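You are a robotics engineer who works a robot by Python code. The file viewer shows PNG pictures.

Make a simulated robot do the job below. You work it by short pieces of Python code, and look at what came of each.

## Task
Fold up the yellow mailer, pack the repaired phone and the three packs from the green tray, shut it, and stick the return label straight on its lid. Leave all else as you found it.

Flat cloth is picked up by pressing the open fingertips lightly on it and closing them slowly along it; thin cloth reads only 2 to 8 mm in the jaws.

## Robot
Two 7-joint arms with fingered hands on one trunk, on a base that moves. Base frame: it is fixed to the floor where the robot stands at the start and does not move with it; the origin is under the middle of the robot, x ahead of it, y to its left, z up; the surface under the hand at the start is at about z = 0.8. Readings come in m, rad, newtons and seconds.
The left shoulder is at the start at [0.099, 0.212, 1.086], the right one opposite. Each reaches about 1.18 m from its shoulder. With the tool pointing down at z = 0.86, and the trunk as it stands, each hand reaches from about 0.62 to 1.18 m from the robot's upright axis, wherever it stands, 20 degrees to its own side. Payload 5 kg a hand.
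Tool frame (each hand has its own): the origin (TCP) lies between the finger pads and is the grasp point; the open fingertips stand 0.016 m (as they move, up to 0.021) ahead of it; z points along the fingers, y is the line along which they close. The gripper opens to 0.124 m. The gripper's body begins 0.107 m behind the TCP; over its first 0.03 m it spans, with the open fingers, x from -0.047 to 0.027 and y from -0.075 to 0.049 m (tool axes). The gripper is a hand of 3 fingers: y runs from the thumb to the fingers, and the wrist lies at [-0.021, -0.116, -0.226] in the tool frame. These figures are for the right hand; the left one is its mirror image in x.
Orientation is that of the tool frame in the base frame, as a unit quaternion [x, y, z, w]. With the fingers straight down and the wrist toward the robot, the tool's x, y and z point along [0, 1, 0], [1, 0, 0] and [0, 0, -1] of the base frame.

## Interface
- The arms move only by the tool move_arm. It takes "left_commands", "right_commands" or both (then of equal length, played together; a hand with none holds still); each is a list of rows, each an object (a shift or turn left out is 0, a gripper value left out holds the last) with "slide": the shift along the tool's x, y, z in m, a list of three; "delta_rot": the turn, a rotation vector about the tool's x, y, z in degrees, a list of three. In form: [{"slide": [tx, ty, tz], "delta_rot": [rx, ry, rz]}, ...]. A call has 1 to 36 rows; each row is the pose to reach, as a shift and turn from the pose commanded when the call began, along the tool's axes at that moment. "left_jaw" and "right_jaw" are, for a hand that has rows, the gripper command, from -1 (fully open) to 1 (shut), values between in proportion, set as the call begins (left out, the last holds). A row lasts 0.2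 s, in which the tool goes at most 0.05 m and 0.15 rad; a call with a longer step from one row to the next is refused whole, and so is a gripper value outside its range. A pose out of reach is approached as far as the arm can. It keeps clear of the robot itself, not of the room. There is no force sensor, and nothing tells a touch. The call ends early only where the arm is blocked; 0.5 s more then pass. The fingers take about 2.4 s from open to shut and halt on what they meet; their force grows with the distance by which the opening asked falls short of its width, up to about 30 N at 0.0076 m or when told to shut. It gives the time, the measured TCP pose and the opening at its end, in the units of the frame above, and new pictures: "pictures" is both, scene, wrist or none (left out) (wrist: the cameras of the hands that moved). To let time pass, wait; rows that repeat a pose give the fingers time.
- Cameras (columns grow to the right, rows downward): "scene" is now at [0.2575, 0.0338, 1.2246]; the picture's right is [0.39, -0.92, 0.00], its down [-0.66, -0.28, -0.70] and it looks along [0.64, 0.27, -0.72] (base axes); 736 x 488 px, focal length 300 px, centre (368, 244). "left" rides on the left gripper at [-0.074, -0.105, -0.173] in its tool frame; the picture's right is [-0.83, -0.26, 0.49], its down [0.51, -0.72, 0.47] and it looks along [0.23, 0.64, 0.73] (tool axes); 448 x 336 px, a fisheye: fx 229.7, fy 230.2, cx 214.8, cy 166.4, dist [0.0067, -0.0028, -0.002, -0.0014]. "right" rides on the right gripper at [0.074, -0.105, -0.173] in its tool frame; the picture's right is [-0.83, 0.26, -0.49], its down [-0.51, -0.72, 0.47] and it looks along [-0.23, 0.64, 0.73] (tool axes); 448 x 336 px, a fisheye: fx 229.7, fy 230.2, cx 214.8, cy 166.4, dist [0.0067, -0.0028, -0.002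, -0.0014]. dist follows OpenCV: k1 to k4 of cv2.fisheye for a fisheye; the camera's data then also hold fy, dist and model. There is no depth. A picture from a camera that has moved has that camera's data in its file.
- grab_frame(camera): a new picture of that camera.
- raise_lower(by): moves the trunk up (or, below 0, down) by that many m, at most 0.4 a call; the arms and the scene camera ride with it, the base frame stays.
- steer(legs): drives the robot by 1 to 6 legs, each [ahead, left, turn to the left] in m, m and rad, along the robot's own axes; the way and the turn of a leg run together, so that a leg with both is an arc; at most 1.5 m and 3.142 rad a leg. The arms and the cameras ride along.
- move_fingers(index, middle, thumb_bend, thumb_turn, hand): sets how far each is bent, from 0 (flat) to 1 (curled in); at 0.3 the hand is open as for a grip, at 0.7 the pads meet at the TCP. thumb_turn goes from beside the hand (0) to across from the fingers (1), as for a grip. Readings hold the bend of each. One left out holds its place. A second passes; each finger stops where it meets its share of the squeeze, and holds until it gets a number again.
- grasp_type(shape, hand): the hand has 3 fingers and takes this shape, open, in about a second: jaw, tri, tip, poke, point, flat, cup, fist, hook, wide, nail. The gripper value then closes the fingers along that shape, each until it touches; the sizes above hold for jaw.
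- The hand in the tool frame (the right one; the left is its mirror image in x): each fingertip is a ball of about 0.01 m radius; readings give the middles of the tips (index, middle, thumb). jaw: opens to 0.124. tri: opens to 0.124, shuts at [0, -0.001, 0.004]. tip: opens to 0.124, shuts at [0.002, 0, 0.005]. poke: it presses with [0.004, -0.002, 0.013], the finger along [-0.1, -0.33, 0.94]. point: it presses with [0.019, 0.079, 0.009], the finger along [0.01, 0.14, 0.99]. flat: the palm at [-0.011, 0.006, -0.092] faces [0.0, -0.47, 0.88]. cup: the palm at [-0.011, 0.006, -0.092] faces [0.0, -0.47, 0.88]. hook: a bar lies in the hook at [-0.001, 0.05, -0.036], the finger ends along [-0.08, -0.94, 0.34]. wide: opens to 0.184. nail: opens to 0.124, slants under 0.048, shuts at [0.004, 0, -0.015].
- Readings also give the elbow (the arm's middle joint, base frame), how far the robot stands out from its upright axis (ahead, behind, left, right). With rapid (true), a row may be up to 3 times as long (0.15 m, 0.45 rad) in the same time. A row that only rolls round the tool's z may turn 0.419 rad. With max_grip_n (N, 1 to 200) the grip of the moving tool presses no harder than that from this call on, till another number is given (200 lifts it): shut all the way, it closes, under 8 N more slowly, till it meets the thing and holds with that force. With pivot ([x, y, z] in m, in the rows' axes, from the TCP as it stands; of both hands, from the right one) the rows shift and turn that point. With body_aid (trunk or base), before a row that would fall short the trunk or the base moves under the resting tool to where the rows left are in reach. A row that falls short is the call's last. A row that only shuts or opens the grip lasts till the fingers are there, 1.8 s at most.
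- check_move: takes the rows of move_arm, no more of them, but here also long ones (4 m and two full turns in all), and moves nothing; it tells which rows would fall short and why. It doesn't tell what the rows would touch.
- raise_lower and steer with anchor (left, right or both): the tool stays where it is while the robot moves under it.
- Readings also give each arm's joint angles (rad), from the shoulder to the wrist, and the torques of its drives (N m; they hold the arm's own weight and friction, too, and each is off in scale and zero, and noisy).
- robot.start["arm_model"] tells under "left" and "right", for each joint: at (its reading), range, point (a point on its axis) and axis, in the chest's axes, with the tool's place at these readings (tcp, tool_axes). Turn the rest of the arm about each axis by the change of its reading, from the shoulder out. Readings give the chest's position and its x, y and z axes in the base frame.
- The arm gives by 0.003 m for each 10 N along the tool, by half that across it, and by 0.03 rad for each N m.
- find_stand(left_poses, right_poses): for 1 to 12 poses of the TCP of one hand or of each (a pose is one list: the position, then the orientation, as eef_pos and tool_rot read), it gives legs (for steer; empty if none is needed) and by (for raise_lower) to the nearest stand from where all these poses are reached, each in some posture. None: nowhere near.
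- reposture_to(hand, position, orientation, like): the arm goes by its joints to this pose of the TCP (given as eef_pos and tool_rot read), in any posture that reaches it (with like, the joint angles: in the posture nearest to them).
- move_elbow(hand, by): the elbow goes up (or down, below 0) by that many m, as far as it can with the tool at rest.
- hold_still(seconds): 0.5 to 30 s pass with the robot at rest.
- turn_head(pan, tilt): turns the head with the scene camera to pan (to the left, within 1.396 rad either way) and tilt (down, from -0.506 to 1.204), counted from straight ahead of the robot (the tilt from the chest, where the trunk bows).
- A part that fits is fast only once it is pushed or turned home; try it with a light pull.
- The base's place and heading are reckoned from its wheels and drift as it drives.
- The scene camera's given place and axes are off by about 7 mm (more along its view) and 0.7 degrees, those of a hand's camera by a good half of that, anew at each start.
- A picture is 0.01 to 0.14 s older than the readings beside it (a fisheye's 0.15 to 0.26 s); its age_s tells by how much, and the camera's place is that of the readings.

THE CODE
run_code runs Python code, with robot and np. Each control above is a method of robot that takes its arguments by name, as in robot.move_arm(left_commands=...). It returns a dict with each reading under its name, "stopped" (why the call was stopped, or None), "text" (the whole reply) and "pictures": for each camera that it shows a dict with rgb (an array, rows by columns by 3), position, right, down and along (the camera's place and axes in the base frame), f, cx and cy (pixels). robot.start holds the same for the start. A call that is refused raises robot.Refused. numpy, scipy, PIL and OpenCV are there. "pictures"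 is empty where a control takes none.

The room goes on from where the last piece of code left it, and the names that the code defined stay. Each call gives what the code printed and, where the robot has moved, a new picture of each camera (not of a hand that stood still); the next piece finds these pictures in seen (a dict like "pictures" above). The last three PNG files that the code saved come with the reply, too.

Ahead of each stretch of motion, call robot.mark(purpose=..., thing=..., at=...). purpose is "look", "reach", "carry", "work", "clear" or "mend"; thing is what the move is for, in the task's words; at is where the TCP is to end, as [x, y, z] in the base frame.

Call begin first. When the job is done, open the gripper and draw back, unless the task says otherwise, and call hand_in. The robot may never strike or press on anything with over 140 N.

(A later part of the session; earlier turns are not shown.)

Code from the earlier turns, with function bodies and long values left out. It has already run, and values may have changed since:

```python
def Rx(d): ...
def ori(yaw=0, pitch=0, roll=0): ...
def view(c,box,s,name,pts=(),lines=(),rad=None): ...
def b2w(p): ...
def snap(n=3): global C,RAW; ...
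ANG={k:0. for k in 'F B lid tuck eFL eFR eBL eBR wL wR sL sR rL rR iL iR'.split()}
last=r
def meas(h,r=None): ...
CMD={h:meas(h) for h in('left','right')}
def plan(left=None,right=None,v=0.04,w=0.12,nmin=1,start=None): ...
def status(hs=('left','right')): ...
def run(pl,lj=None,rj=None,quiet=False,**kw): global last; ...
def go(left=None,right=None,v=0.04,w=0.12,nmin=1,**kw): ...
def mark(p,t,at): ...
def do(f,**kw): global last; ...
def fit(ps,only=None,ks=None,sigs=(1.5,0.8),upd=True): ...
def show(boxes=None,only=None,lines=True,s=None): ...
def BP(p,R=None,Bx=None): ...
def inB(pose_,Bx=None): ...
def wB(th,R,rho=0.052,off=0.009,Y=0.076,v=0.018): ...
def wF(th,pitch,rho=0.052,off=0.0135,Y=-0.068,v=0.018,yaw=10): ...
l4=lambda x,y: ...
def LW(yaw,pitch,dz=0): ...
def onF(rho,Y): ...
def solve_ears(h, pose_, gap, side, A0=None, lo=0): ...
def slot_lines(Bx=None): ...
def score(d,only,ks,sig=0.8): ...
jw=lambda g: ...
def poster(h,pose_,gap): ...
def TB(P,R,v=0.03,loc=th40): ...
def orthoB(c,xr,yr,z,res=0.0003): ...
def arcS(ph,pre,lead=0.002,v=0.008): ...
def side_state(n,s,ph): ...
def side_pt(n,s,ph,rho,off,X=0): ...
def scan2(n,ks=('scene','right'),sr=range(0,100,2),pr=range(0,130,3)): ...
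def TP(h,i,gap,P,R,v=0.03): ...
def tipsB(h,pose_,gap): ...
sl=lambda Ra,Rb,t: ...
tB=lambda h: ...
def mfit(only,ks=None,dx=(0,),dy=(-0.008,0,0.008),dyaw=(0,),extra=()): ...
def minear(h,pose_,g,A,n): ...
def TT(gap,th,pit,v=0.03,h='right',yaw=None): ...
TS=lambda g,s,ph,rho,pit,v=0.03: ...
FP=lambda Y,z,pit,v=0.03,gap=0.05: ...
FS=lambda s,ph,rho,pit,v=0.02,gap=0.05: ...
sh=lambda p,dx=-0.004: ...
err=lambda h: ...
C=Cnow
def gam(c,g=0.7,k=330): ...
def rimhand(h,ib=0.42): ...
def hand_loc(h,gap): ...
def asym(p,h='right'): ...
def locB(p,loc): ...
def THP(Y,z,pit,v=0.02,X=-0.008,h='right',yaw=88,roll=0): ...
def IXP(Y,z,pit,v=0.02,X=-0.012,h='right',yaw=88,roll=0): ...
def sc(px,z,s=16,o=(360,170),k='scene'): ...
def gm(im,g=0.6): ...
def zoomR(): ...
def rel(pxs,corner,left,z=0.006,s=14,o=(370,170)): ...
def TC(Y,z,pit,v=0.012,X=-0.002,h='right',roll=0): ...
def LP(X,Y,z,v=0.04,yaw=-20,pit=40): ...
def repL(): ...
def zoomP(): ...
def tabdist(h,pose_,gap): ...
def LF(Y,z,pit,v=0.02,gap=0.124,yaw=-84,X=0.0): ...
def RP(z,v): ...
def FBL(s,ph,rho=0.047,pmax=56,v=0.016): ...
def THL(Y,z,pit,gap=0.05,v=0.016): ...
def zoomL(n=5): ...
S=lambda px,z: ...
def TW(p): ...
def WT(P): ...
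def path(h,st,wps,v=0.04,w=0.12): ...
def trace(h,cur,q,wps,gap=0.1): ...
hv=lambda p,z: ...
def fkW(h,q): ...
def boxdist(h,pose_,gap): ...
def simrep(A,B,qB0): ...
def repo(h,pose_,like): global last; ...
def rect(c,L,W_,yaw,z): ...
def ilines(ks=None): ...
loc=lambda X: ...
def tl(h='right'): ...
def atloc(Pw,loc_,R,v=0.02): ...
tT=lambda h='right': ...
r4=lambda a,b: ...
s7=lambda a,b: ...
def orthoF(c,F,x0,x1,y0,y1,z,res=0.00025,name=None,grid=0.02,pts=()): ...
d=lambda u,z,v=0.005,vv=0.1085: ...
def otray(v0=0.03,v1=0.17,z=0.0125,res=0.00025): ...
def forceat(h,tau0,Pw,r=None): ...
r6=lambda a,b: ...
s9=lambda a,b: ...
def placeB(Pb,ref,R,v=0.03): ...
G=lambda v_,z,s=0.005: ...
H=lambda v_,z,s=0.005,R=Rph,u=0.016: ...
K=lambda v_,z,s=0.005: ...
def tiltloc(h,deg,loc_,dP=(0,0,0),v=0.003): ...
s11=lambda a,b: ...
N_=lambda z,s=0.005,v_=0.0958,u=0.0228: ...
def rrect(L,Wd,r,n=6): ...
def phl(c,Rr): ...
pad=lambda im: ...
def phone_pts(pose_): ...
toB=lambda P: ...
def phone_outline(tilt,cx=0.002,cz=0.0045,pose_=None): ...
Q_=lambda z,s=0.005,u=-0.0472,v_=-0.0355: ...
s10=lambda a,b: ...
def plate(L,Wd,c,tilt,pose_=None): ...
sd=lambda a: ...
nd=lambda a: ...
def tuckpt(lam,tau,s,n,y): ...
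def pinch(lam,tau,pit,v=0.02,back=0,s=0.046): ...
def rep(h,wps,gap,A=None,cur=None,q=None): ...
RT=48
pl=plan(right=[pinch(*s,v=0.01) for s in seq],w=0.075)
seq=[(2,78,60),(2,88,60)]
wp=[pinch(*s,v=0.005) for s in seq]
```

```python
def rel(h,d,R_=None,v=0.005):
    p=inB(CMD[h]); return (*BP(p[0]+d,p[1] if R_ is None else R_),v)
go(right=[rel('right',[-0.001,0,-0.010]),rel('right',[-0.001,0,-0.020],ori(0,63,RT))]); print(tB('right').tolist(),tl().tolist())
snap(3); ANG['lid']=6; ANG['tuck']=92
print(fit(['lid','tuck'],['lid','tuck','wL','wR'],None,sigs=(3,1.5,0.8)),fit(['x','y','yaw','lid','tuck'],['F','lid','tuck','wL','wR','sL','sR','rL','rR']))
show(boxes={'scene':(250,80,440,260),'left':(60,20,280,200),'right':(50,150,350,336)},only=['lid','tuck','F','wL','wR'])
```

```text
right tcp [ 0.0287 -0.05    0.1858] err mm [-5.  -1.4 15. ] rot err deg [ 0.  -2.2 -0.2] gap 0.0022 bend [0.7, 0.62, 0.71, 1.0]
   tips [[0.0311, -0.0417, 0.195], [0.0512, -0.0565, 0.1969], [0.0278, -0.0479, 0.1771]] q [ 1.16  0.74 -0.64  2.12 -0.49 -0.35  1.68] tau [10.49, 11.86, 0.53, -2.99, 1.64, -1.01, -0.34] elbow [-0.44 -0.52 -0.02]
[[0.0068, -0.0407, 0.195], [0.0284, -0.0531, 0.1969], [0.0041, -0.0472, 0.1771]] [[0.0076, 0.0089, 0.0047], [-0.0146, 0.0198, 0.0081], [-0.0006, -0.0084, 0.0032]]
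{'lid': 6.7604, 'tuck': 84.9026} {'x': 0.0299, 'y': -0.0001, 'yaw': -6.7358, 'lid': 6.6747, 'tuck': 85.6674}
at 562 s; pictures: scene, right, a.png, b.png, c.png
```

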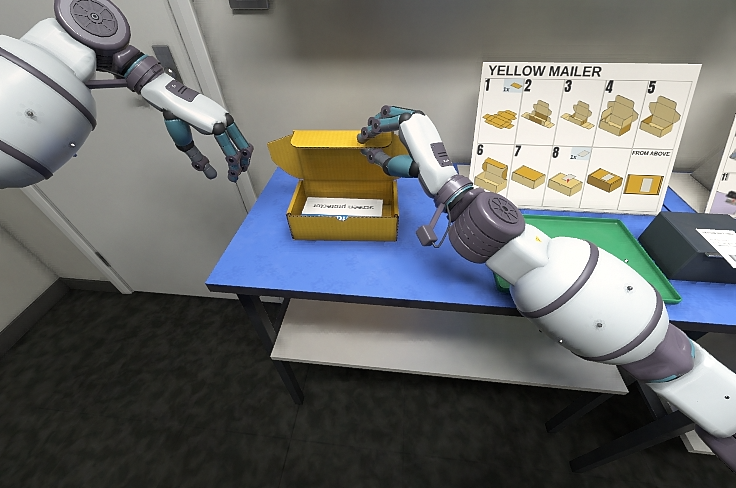

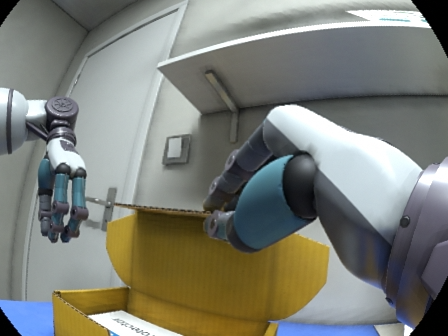

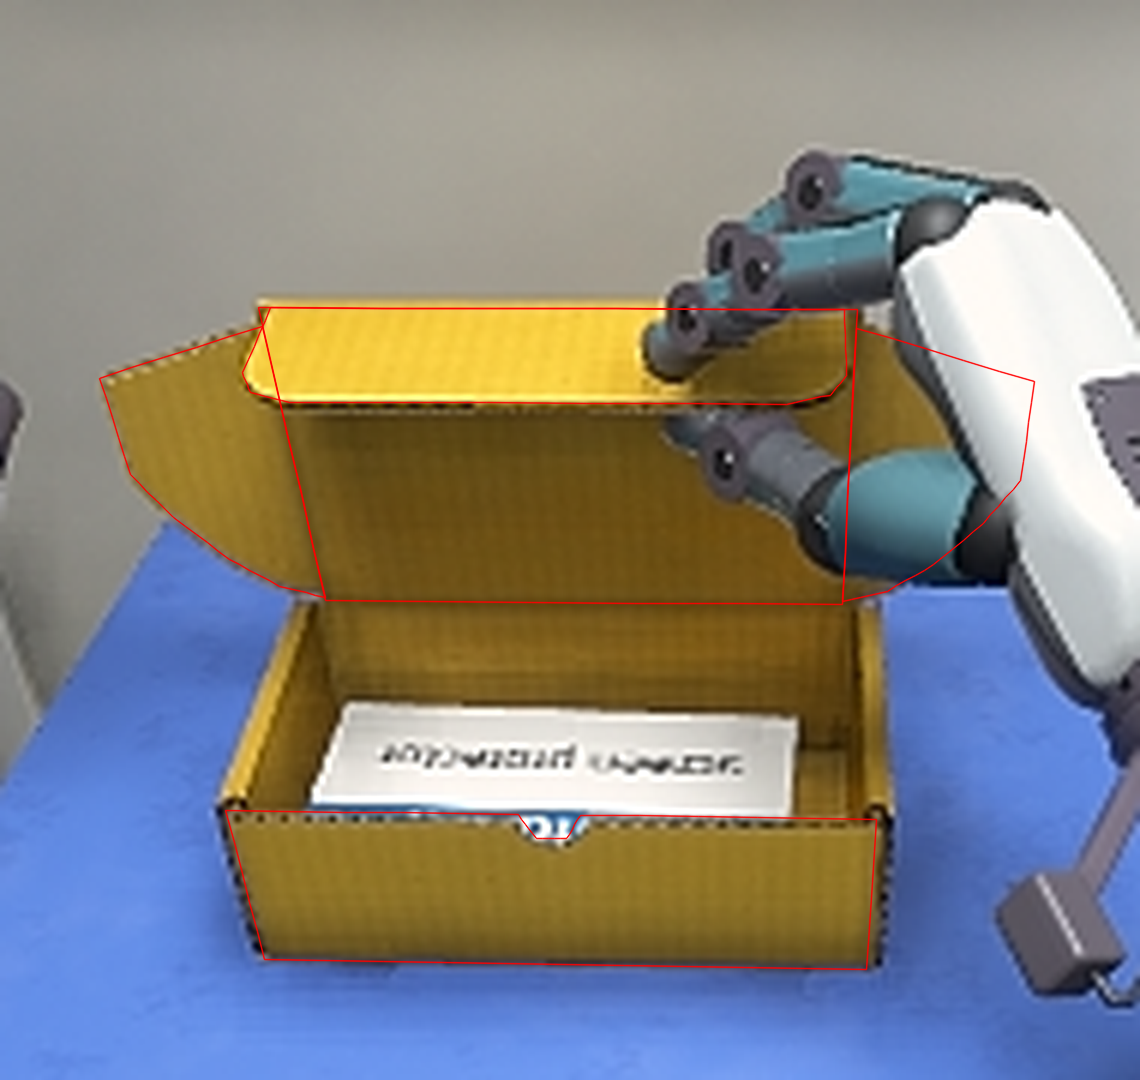

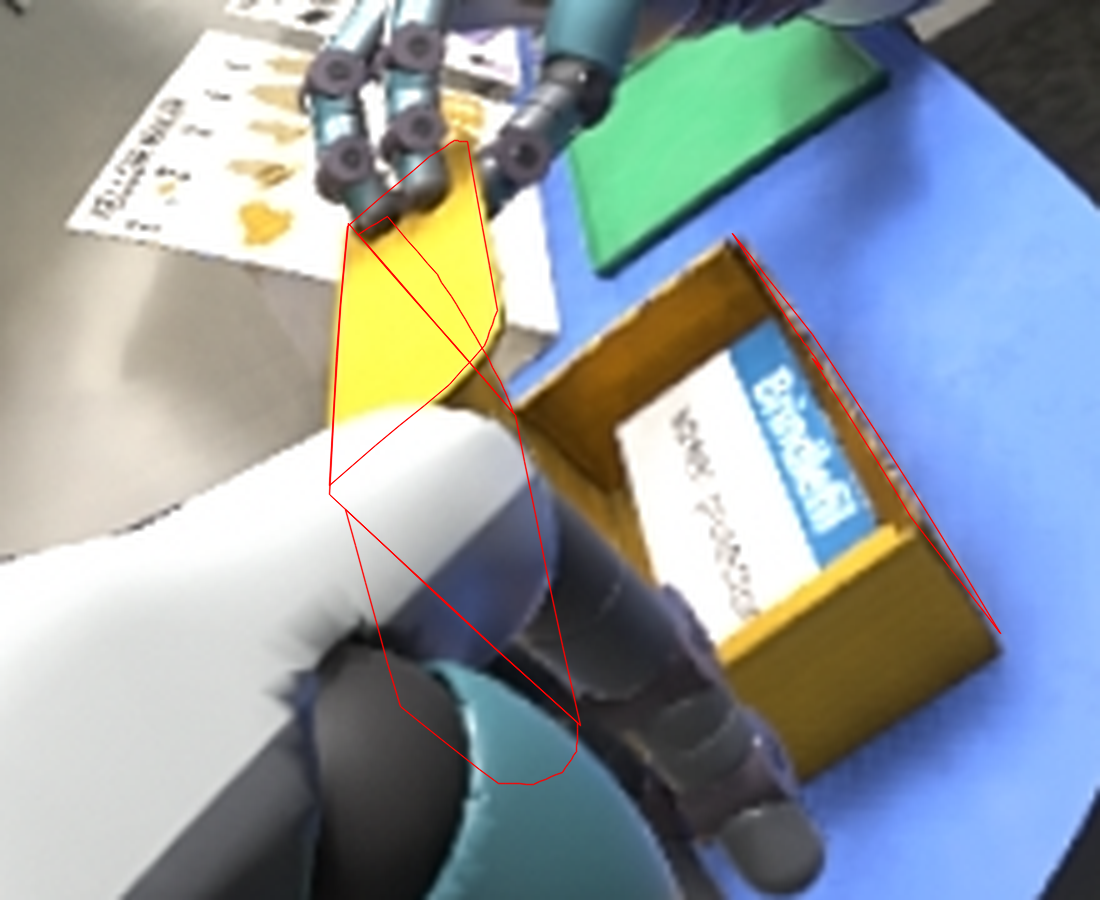

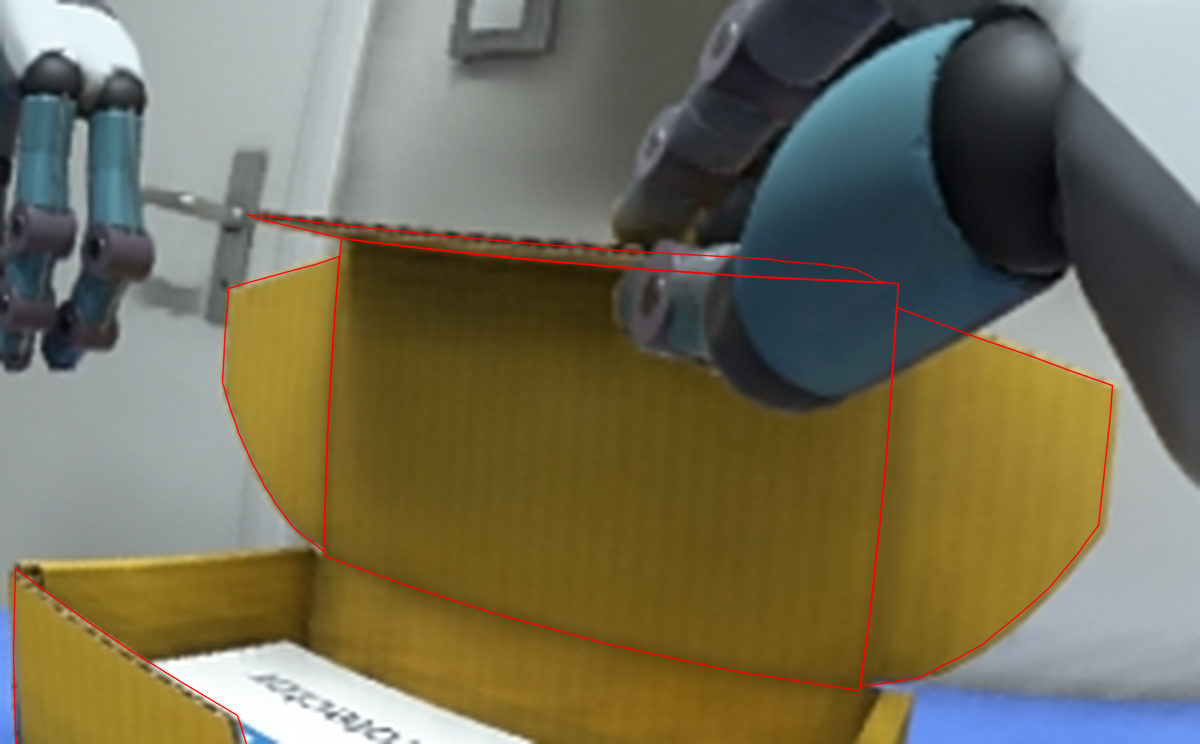

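```python
def forearm(h,pose_=None,el=None):
    P,R=pose_ or meas(h); wr=P+R@np.array([-0.021*(1 if h=='right' else -1),-0.116,-0.226]); el=b2w(last[h+'_elbow']) if el is None else el
    out=[]
    for f in np.linspace(0,1,9):
        X=wr+f*(el-wr); dx=max(0,(-0.166+0.196*X[1])-X[0])*0.98; out.append((round(f,2),X.round(3).tolist(),round(float(np.hypot(dx,max(X[2],0))),3)))
    return out
for o in forearm('right'): print(o)
cS=C['scene']; fa=forearm('right')
view(cS,(400,150,736,488),4,'a.png',pts=[np.array(o[1]) for o in fa],rad=0.07)
view(C['left'],(150,0,300,100),9,'b.png')
```

```text
(np.float64(0.0), [-0.163, -0.211, 0.136], 0.136)
(np.float64(0.12), [-0.197, -0.25, 0.117], 0.117)
(np.float64(0.25), [-0.231, -0.289, 0.098], 0.099)
(np.float64(0.38), [-0.265, -0.328, 0.079], 0.086)
(np.float64(0.5), [-0.299, -0.367, 0.06], 0.085)
(np.float64(0.62), [-0.333, -0.407, 0.041], 0.095)
(np.float64(0.75), [-0.367, -0.446, 0.022], 0.114)
(np.float64(0.88), [-0.401, -0.485, 0.003], 0.138)
(np.float64(1.0), [-0.435, -0.524, -0.016], 0.163)
at 562 s; pictures: a.png, b.png
```

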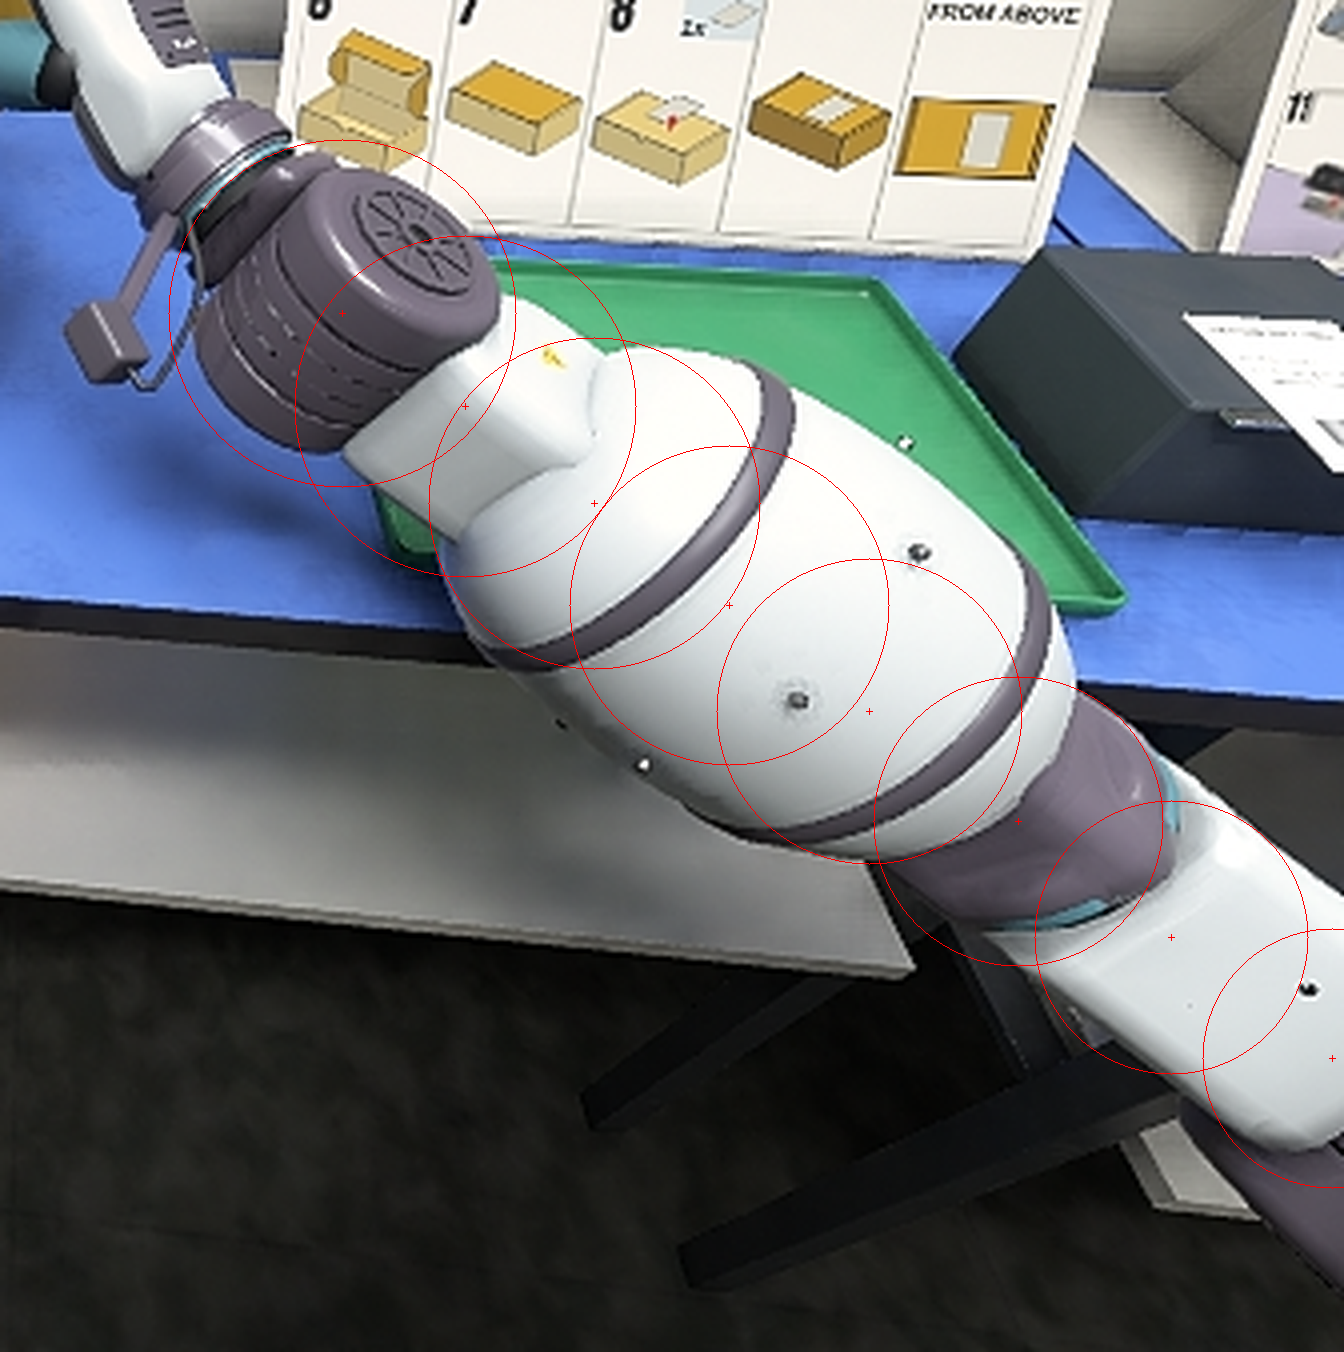

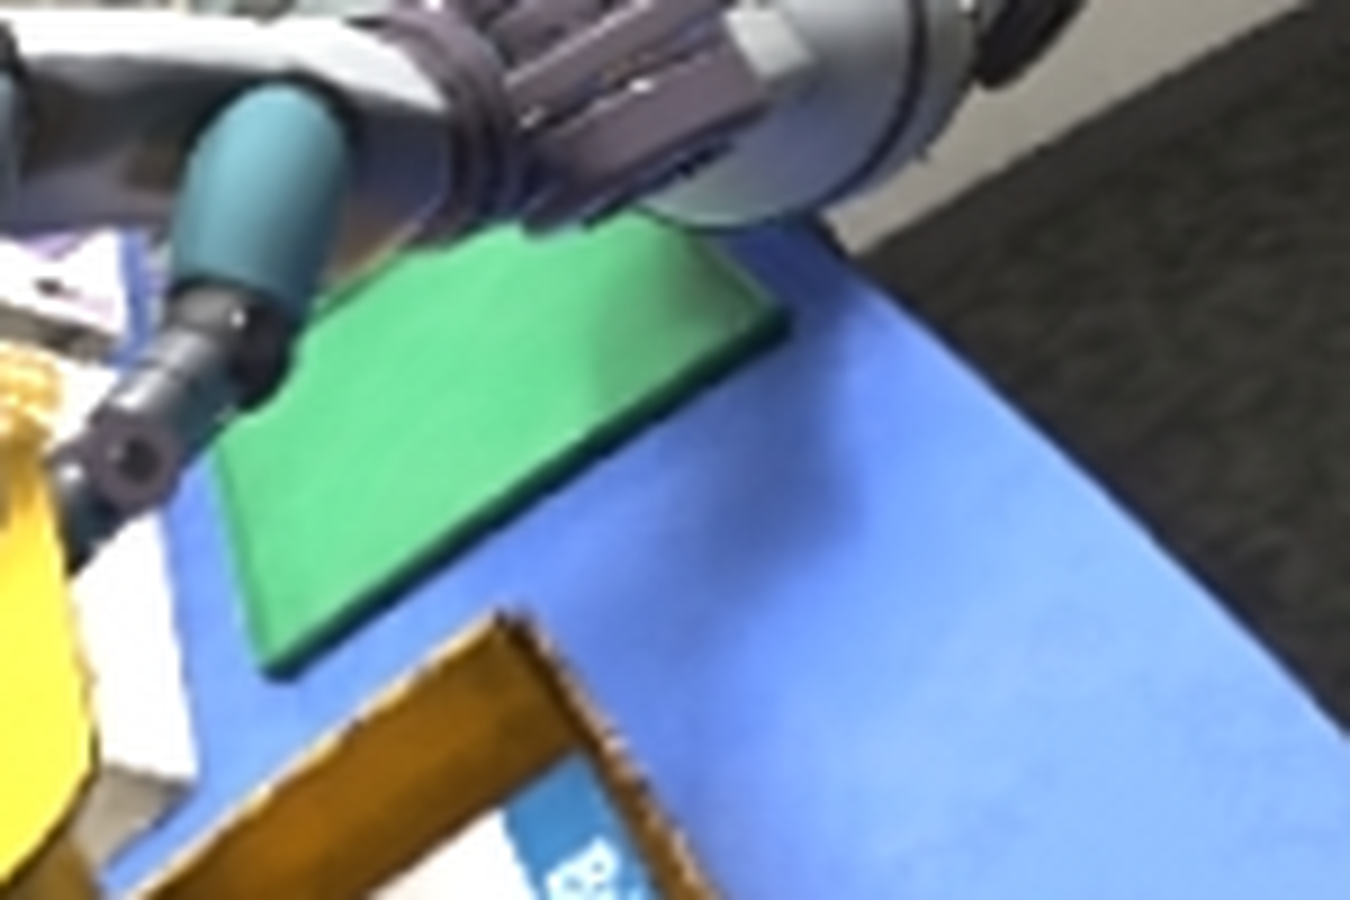

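```python
tauA=last['right_joint torques']
mark('mend','tuck flap of the mailer (forearm clear of the bench)',meas('right')[0])
do('move_elbow',hand='right',by=0.08); status(['right']); print(tB('right').tolist(),tl().tolist())
print([o[2] for o in forearm('right')])
snap(3)
print(fit(['lid','tuck'],['lid','tuck','wL','wR'],None,sigs=(3,1.5,0.8)),fit(['x','y','yaw','lid','tuck'],['F','lid','tuck','wL','wR','sL','sR','rL','rR']))
show(boxes={'scene':(250,80,440,260),'left':(60,20,280,200),'right':(50,150,350,336)},only=['lid','tuck','F','wL','wR'])
```

```text
right tcp [ 0.0295 -0.0494  0.1834] err mm [-4.1 -0.8 12.6] rot err deg [ 0.3 -2.2 -0.4] gap 0.0022 bend [0.7, 0.61, 0.71, 1.0]
   tips [[0.032, -0.0411, 0.1926], [0.052, -0.056, 0.1945], [0.0287, -0.0473, 0.1742]] q [ 1.39  0.89 -0.96  2.12 -0.82 -0.5   2.16] tau [16.41, 13.65, 3.2, 0.86, 2.07, 1.41, -0.27] elbow [-0.4  -0.57  0.07]
[[0.0069, -0.0405, 0.1926], [0.0285, -0.0529, 0.1945], [0.0044, -0.047, 0.1742]] [[0.0076, 0.0089, 0.0047], [-0.0146, 0.0198, 0.0081], [-0.0009, -0.0088, 0.0034]]
[0.133, 0.126, 0.118, 0.112, 0.11, 0.112, 0.119, 0.129, 0.141]
{'lid': 6.134, 'tuck': 87.5808} {'x': 0.0303, 'y': -0.0001, 'yaw': -6.2949, 'lid': 6.0569, 'tuck': 88.0794}
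at 563 s; pictures: scene, a.png, b.png, c.png
```

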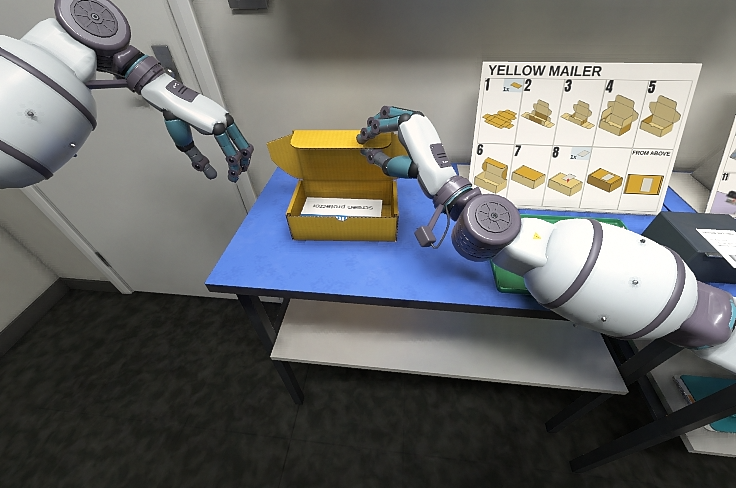

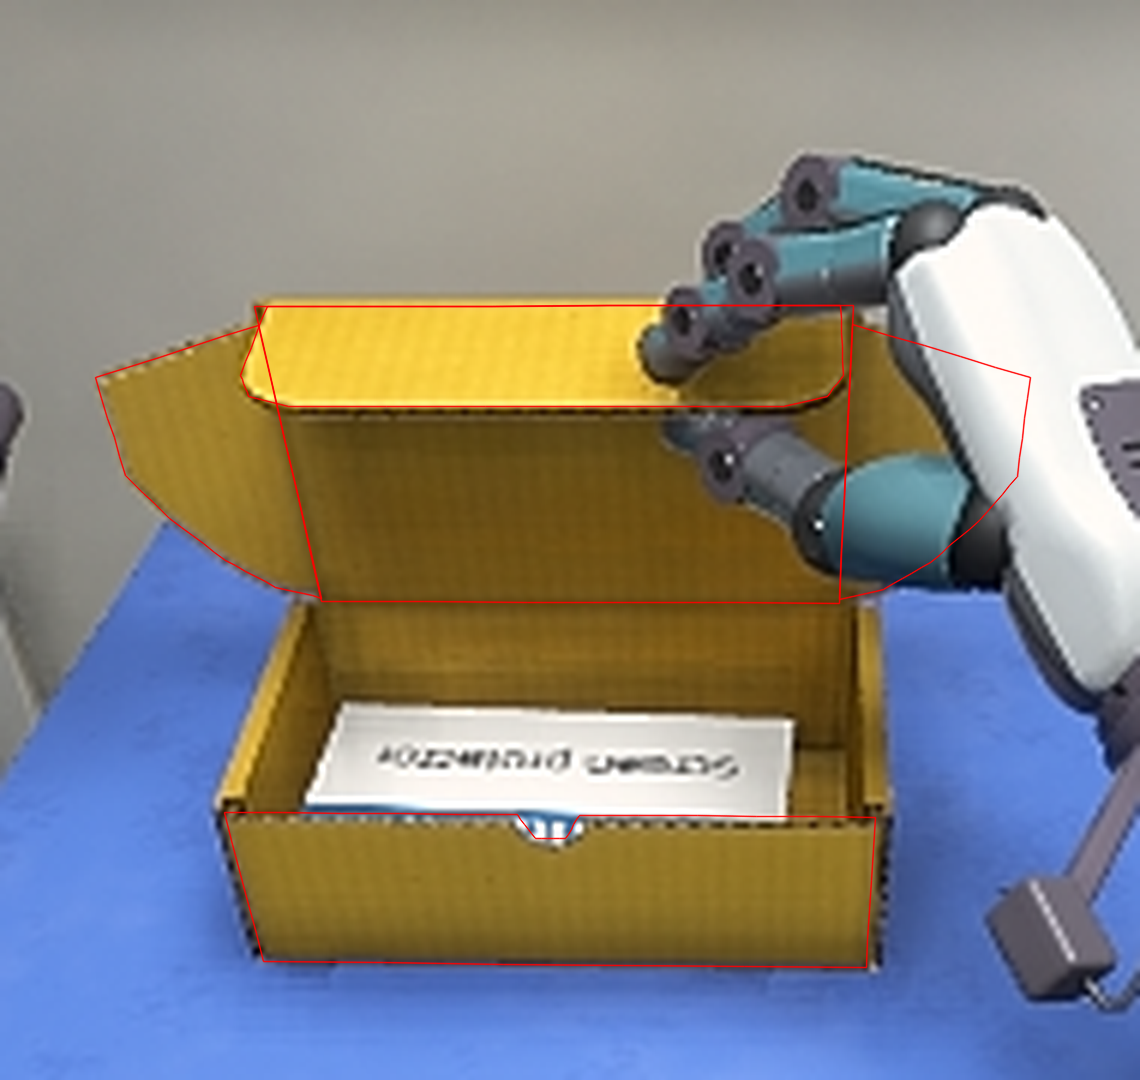

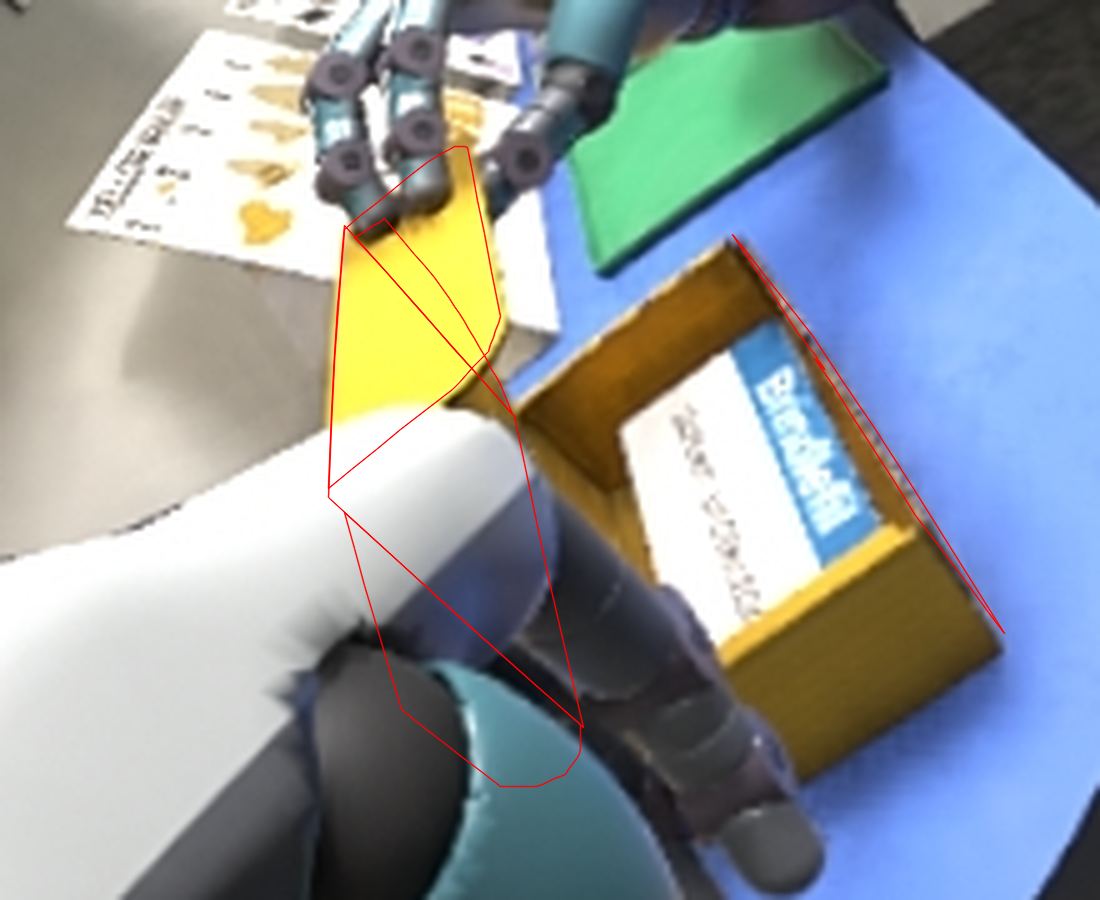

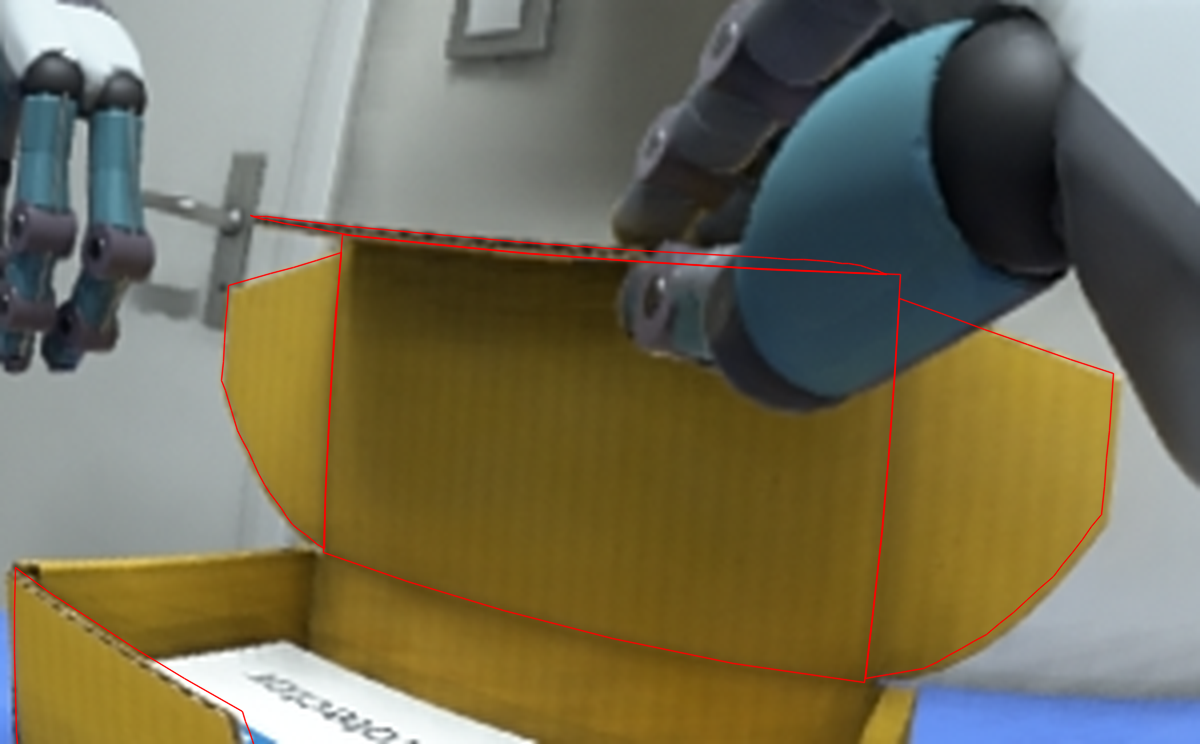

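```python
mark('work','tuck flap of the mailer',meas('right')[0]+[0,0,-0.02])
do('move_fingers',thumb_bend=0.56,middle=0.55,hand='right'); print((err('right')*1000).round(1),tB('right').tolist(),last['right_joint torques'])
snap(2); print(fit(['lid','tuck'],['lid','tuck','wL','wR'],None,sigs=(3,1.5,0.8)))
show(boxes={'scene':(250,80,440,260),'left':(60,20,280,200),'right':(50,150,350,336)},only=['lid','tuck','F','wL','wR'])
```

```text
[-1.7  0.1  2.7] [[0.0098, -0.0385, 0.1847], [0.035, -0.0516, 0.1947], [-0.0038, -0.0485, 0.1413]] [29.6, 12.92, 13.86, 6.4, -0.13, 0.03, -0.23]
{'lid': 4.5713, 'tuck': 100.7517}
at 566 s; pictures: scene, right, a.png, b.png, c.png
```

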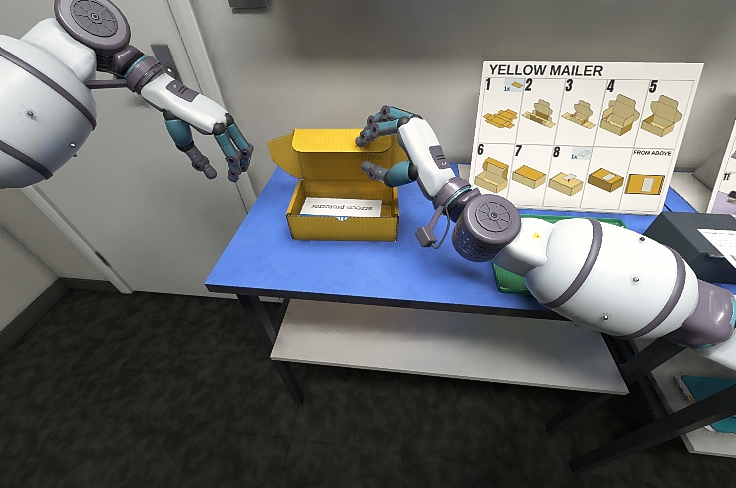

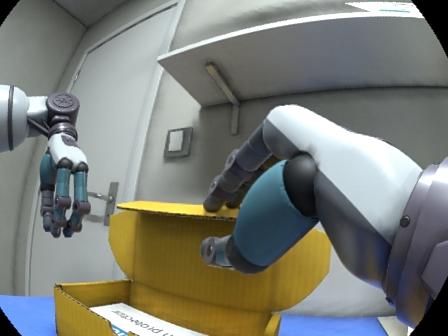

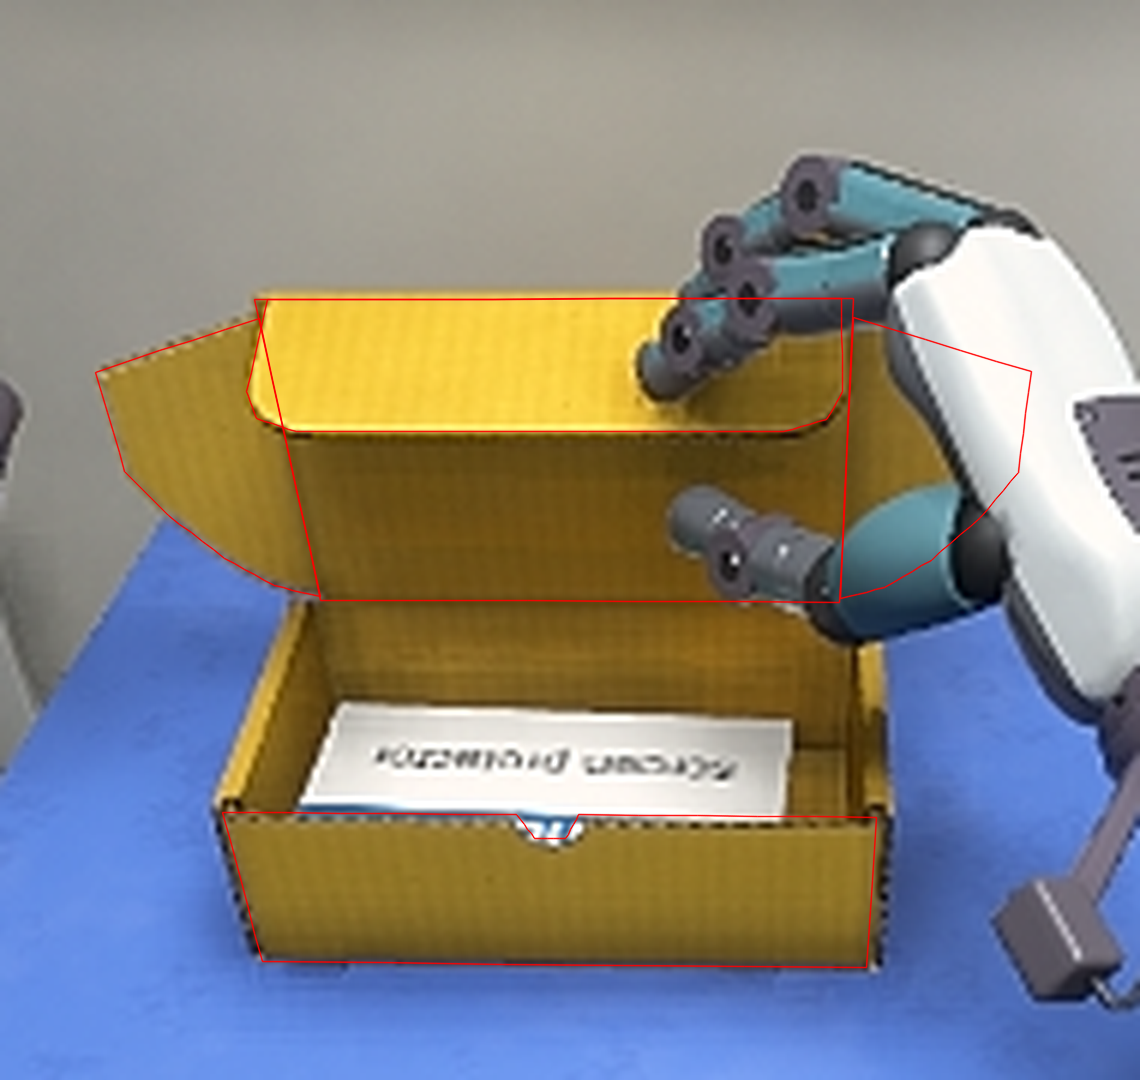

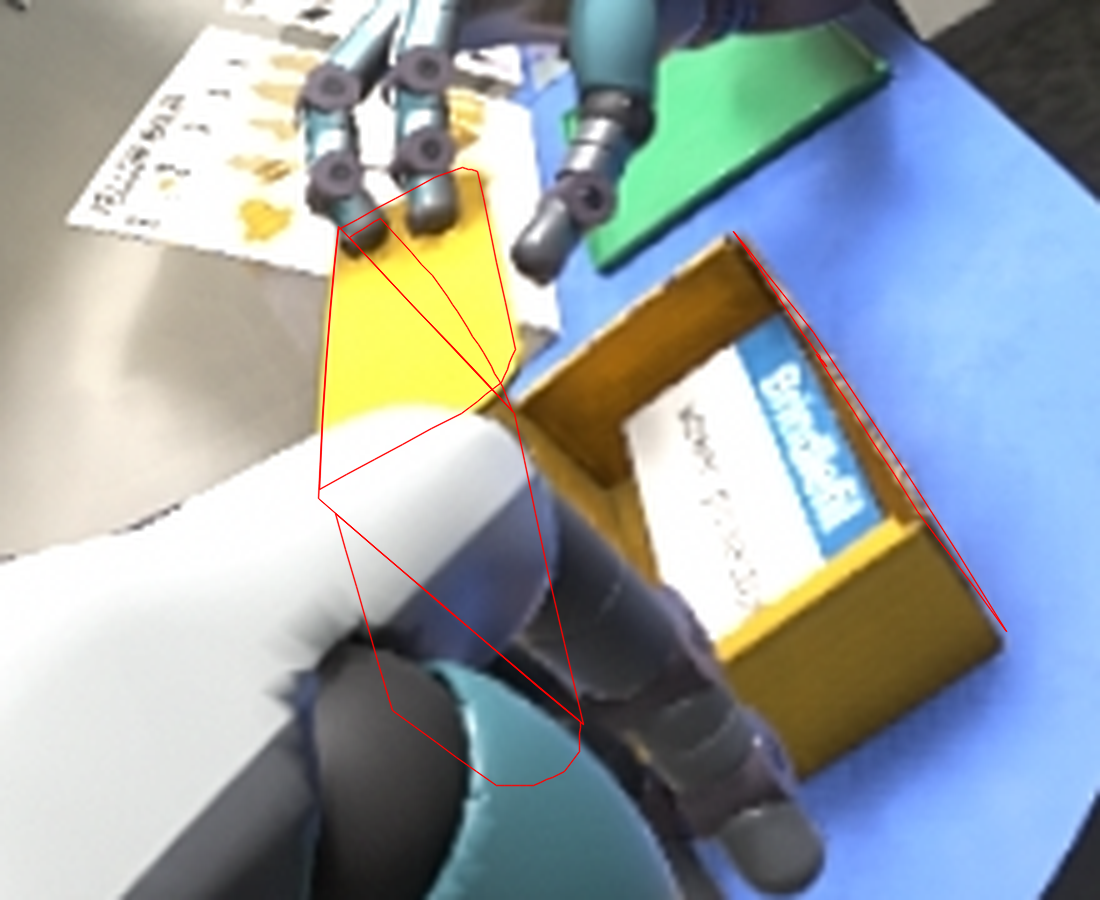

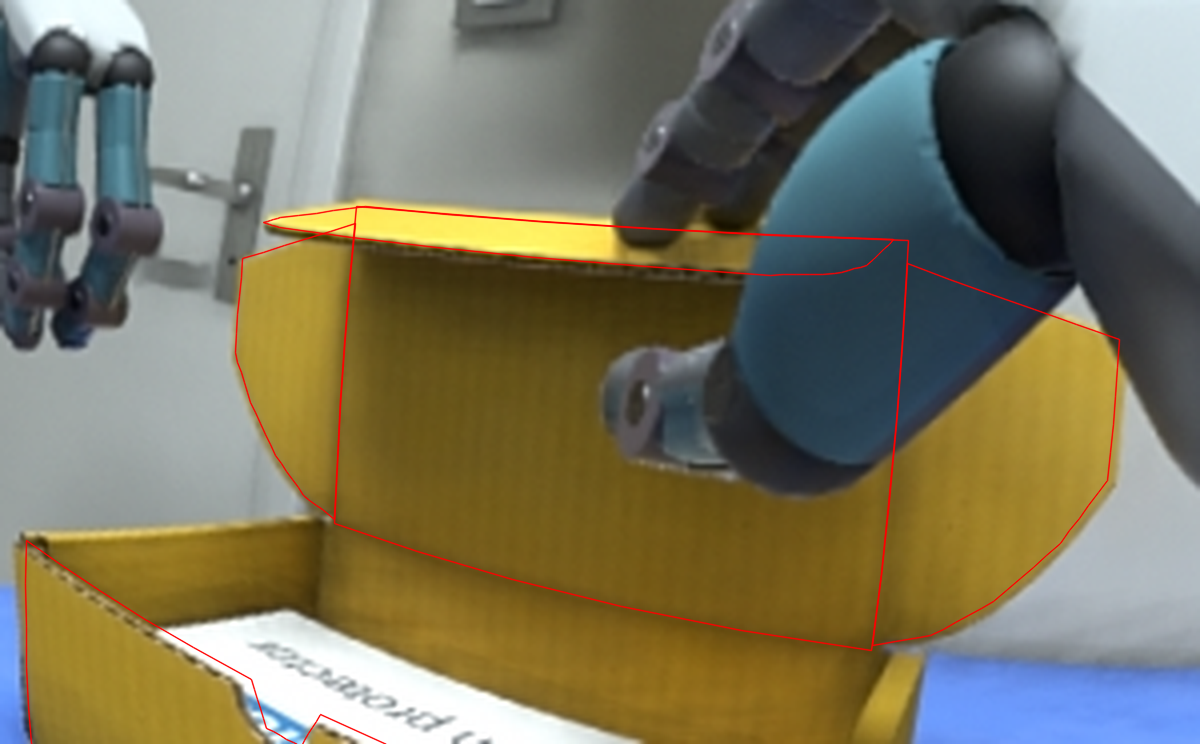

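```python
p0=inB(CMD['right'])[0]; print(p0)
wp=[rel('right',[0.0015,0,-0.009],v=0.005),rel('right',[0.0015,0,-0.0092],v=0.0002),rel('right',[-0.002,0,0.012],ori(0,58,RT),0.012),rel('right',[-0.002,-0.003,0.038],ori(0,48,RT),0.014),
    (*BP([-0.025,-0.075,0.225],ori(5,38,44)),0.02),(*BP([-0.04,-0.135,0.215],ori(25,22,32)),0.03)]
cur,q=rep('right',wp[2:],0.025,A=[{'lid':4,'tuck':t} for t in (88,58,56,56)])
print([o[2] for o in forearm('right',wp[0][:2])])
go(right=wp,w=0.11); 
snap(3); ANG['lid']=4; ANG['tuck']=58
print(fit(['lid','tuck'],['lid','tuck','wL','wR'],None,sigs=(3,1.5,0.8)),fit(['x','y','yaw','lid','tuck'],['F','lid','tuck','wL','wR','sL','sR','rL','rR']))
show(boxes={'scene':(250,80,440,260),'left':(60,20,280,200),'right':(0,50,350,336)},only=['lid','tuck','F','wL','wR'])
```

```text
[ 0.0086 -0.0478  0.1708]
[ 0.007 -0.048  0.183] [ 1.5   0.93 -1.05  2.15 -0.57 -0.54  2.08] 0.0002 [-0.4  -0.58  0.1 ] poster 0.202 ['md3-tuck(out) -5'] top 0.263 low 0.111
[ 0.007 -0.051  0.209] [ 1.69  0.98 -1.16  2.18 -0.2  -0.61  1.98] 0.0002 [-0.38 -0.6   0.16] poster 0.217 ['md3-tuck(out) 2'] top 0.294 low 0.168
[-0.025 -0.075  0.225] [ 1.9   1.09 -1.28  2.26  0.21 -0.61  1.85] 0.0002 [-0.4  -0.63  0.23] poster 0.23 ['md3-tuck(out) -1'] top 0.323 low 0.197
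[-0.04  -0.135  0.215] [ 2.44  1.19 -1.74  2.12  1.4  -0.43  0.87] 0.0001 [-0.44 -0.65  0.33] poster 0.205 [] top 0.384 low 0.192
[0.12, 0.114, 0.109, 0.104, 0.104, 0.109, 0.119, 0.131, 0.146]
right tcp [-0.0237 -0.1301  0.2141] err mm [ 0.6 -0.2 -0.9] rot err deg [0.2 0.1 0.2] gap 0.0283 bend [0.7, 0.55, 0.57, 1.0]
   tips [[-0.0186, -0.1177, 0.2179], [0.013, -0.128, 0.2156], [-0.0497, -0.1405, 0.1966]] q [ 2.43  1.19 -1.73  2.12  1.4  -0.43  0.87] tau [30.52, -4.12, 19.2, -1.91, -0.23, 1.79, -0.01] elbow [-0.44 -0.65  0.33]
{'lid': 1.6681, 'tuck': 64.8363} {'x': 0.03, 'y': -0.0009, 'yaw': -5.6997, 'lid': 1.7752, 'tuck': 64.2991}
at 572 s; pictures: scene, right, a.png, b.png, c.png
```

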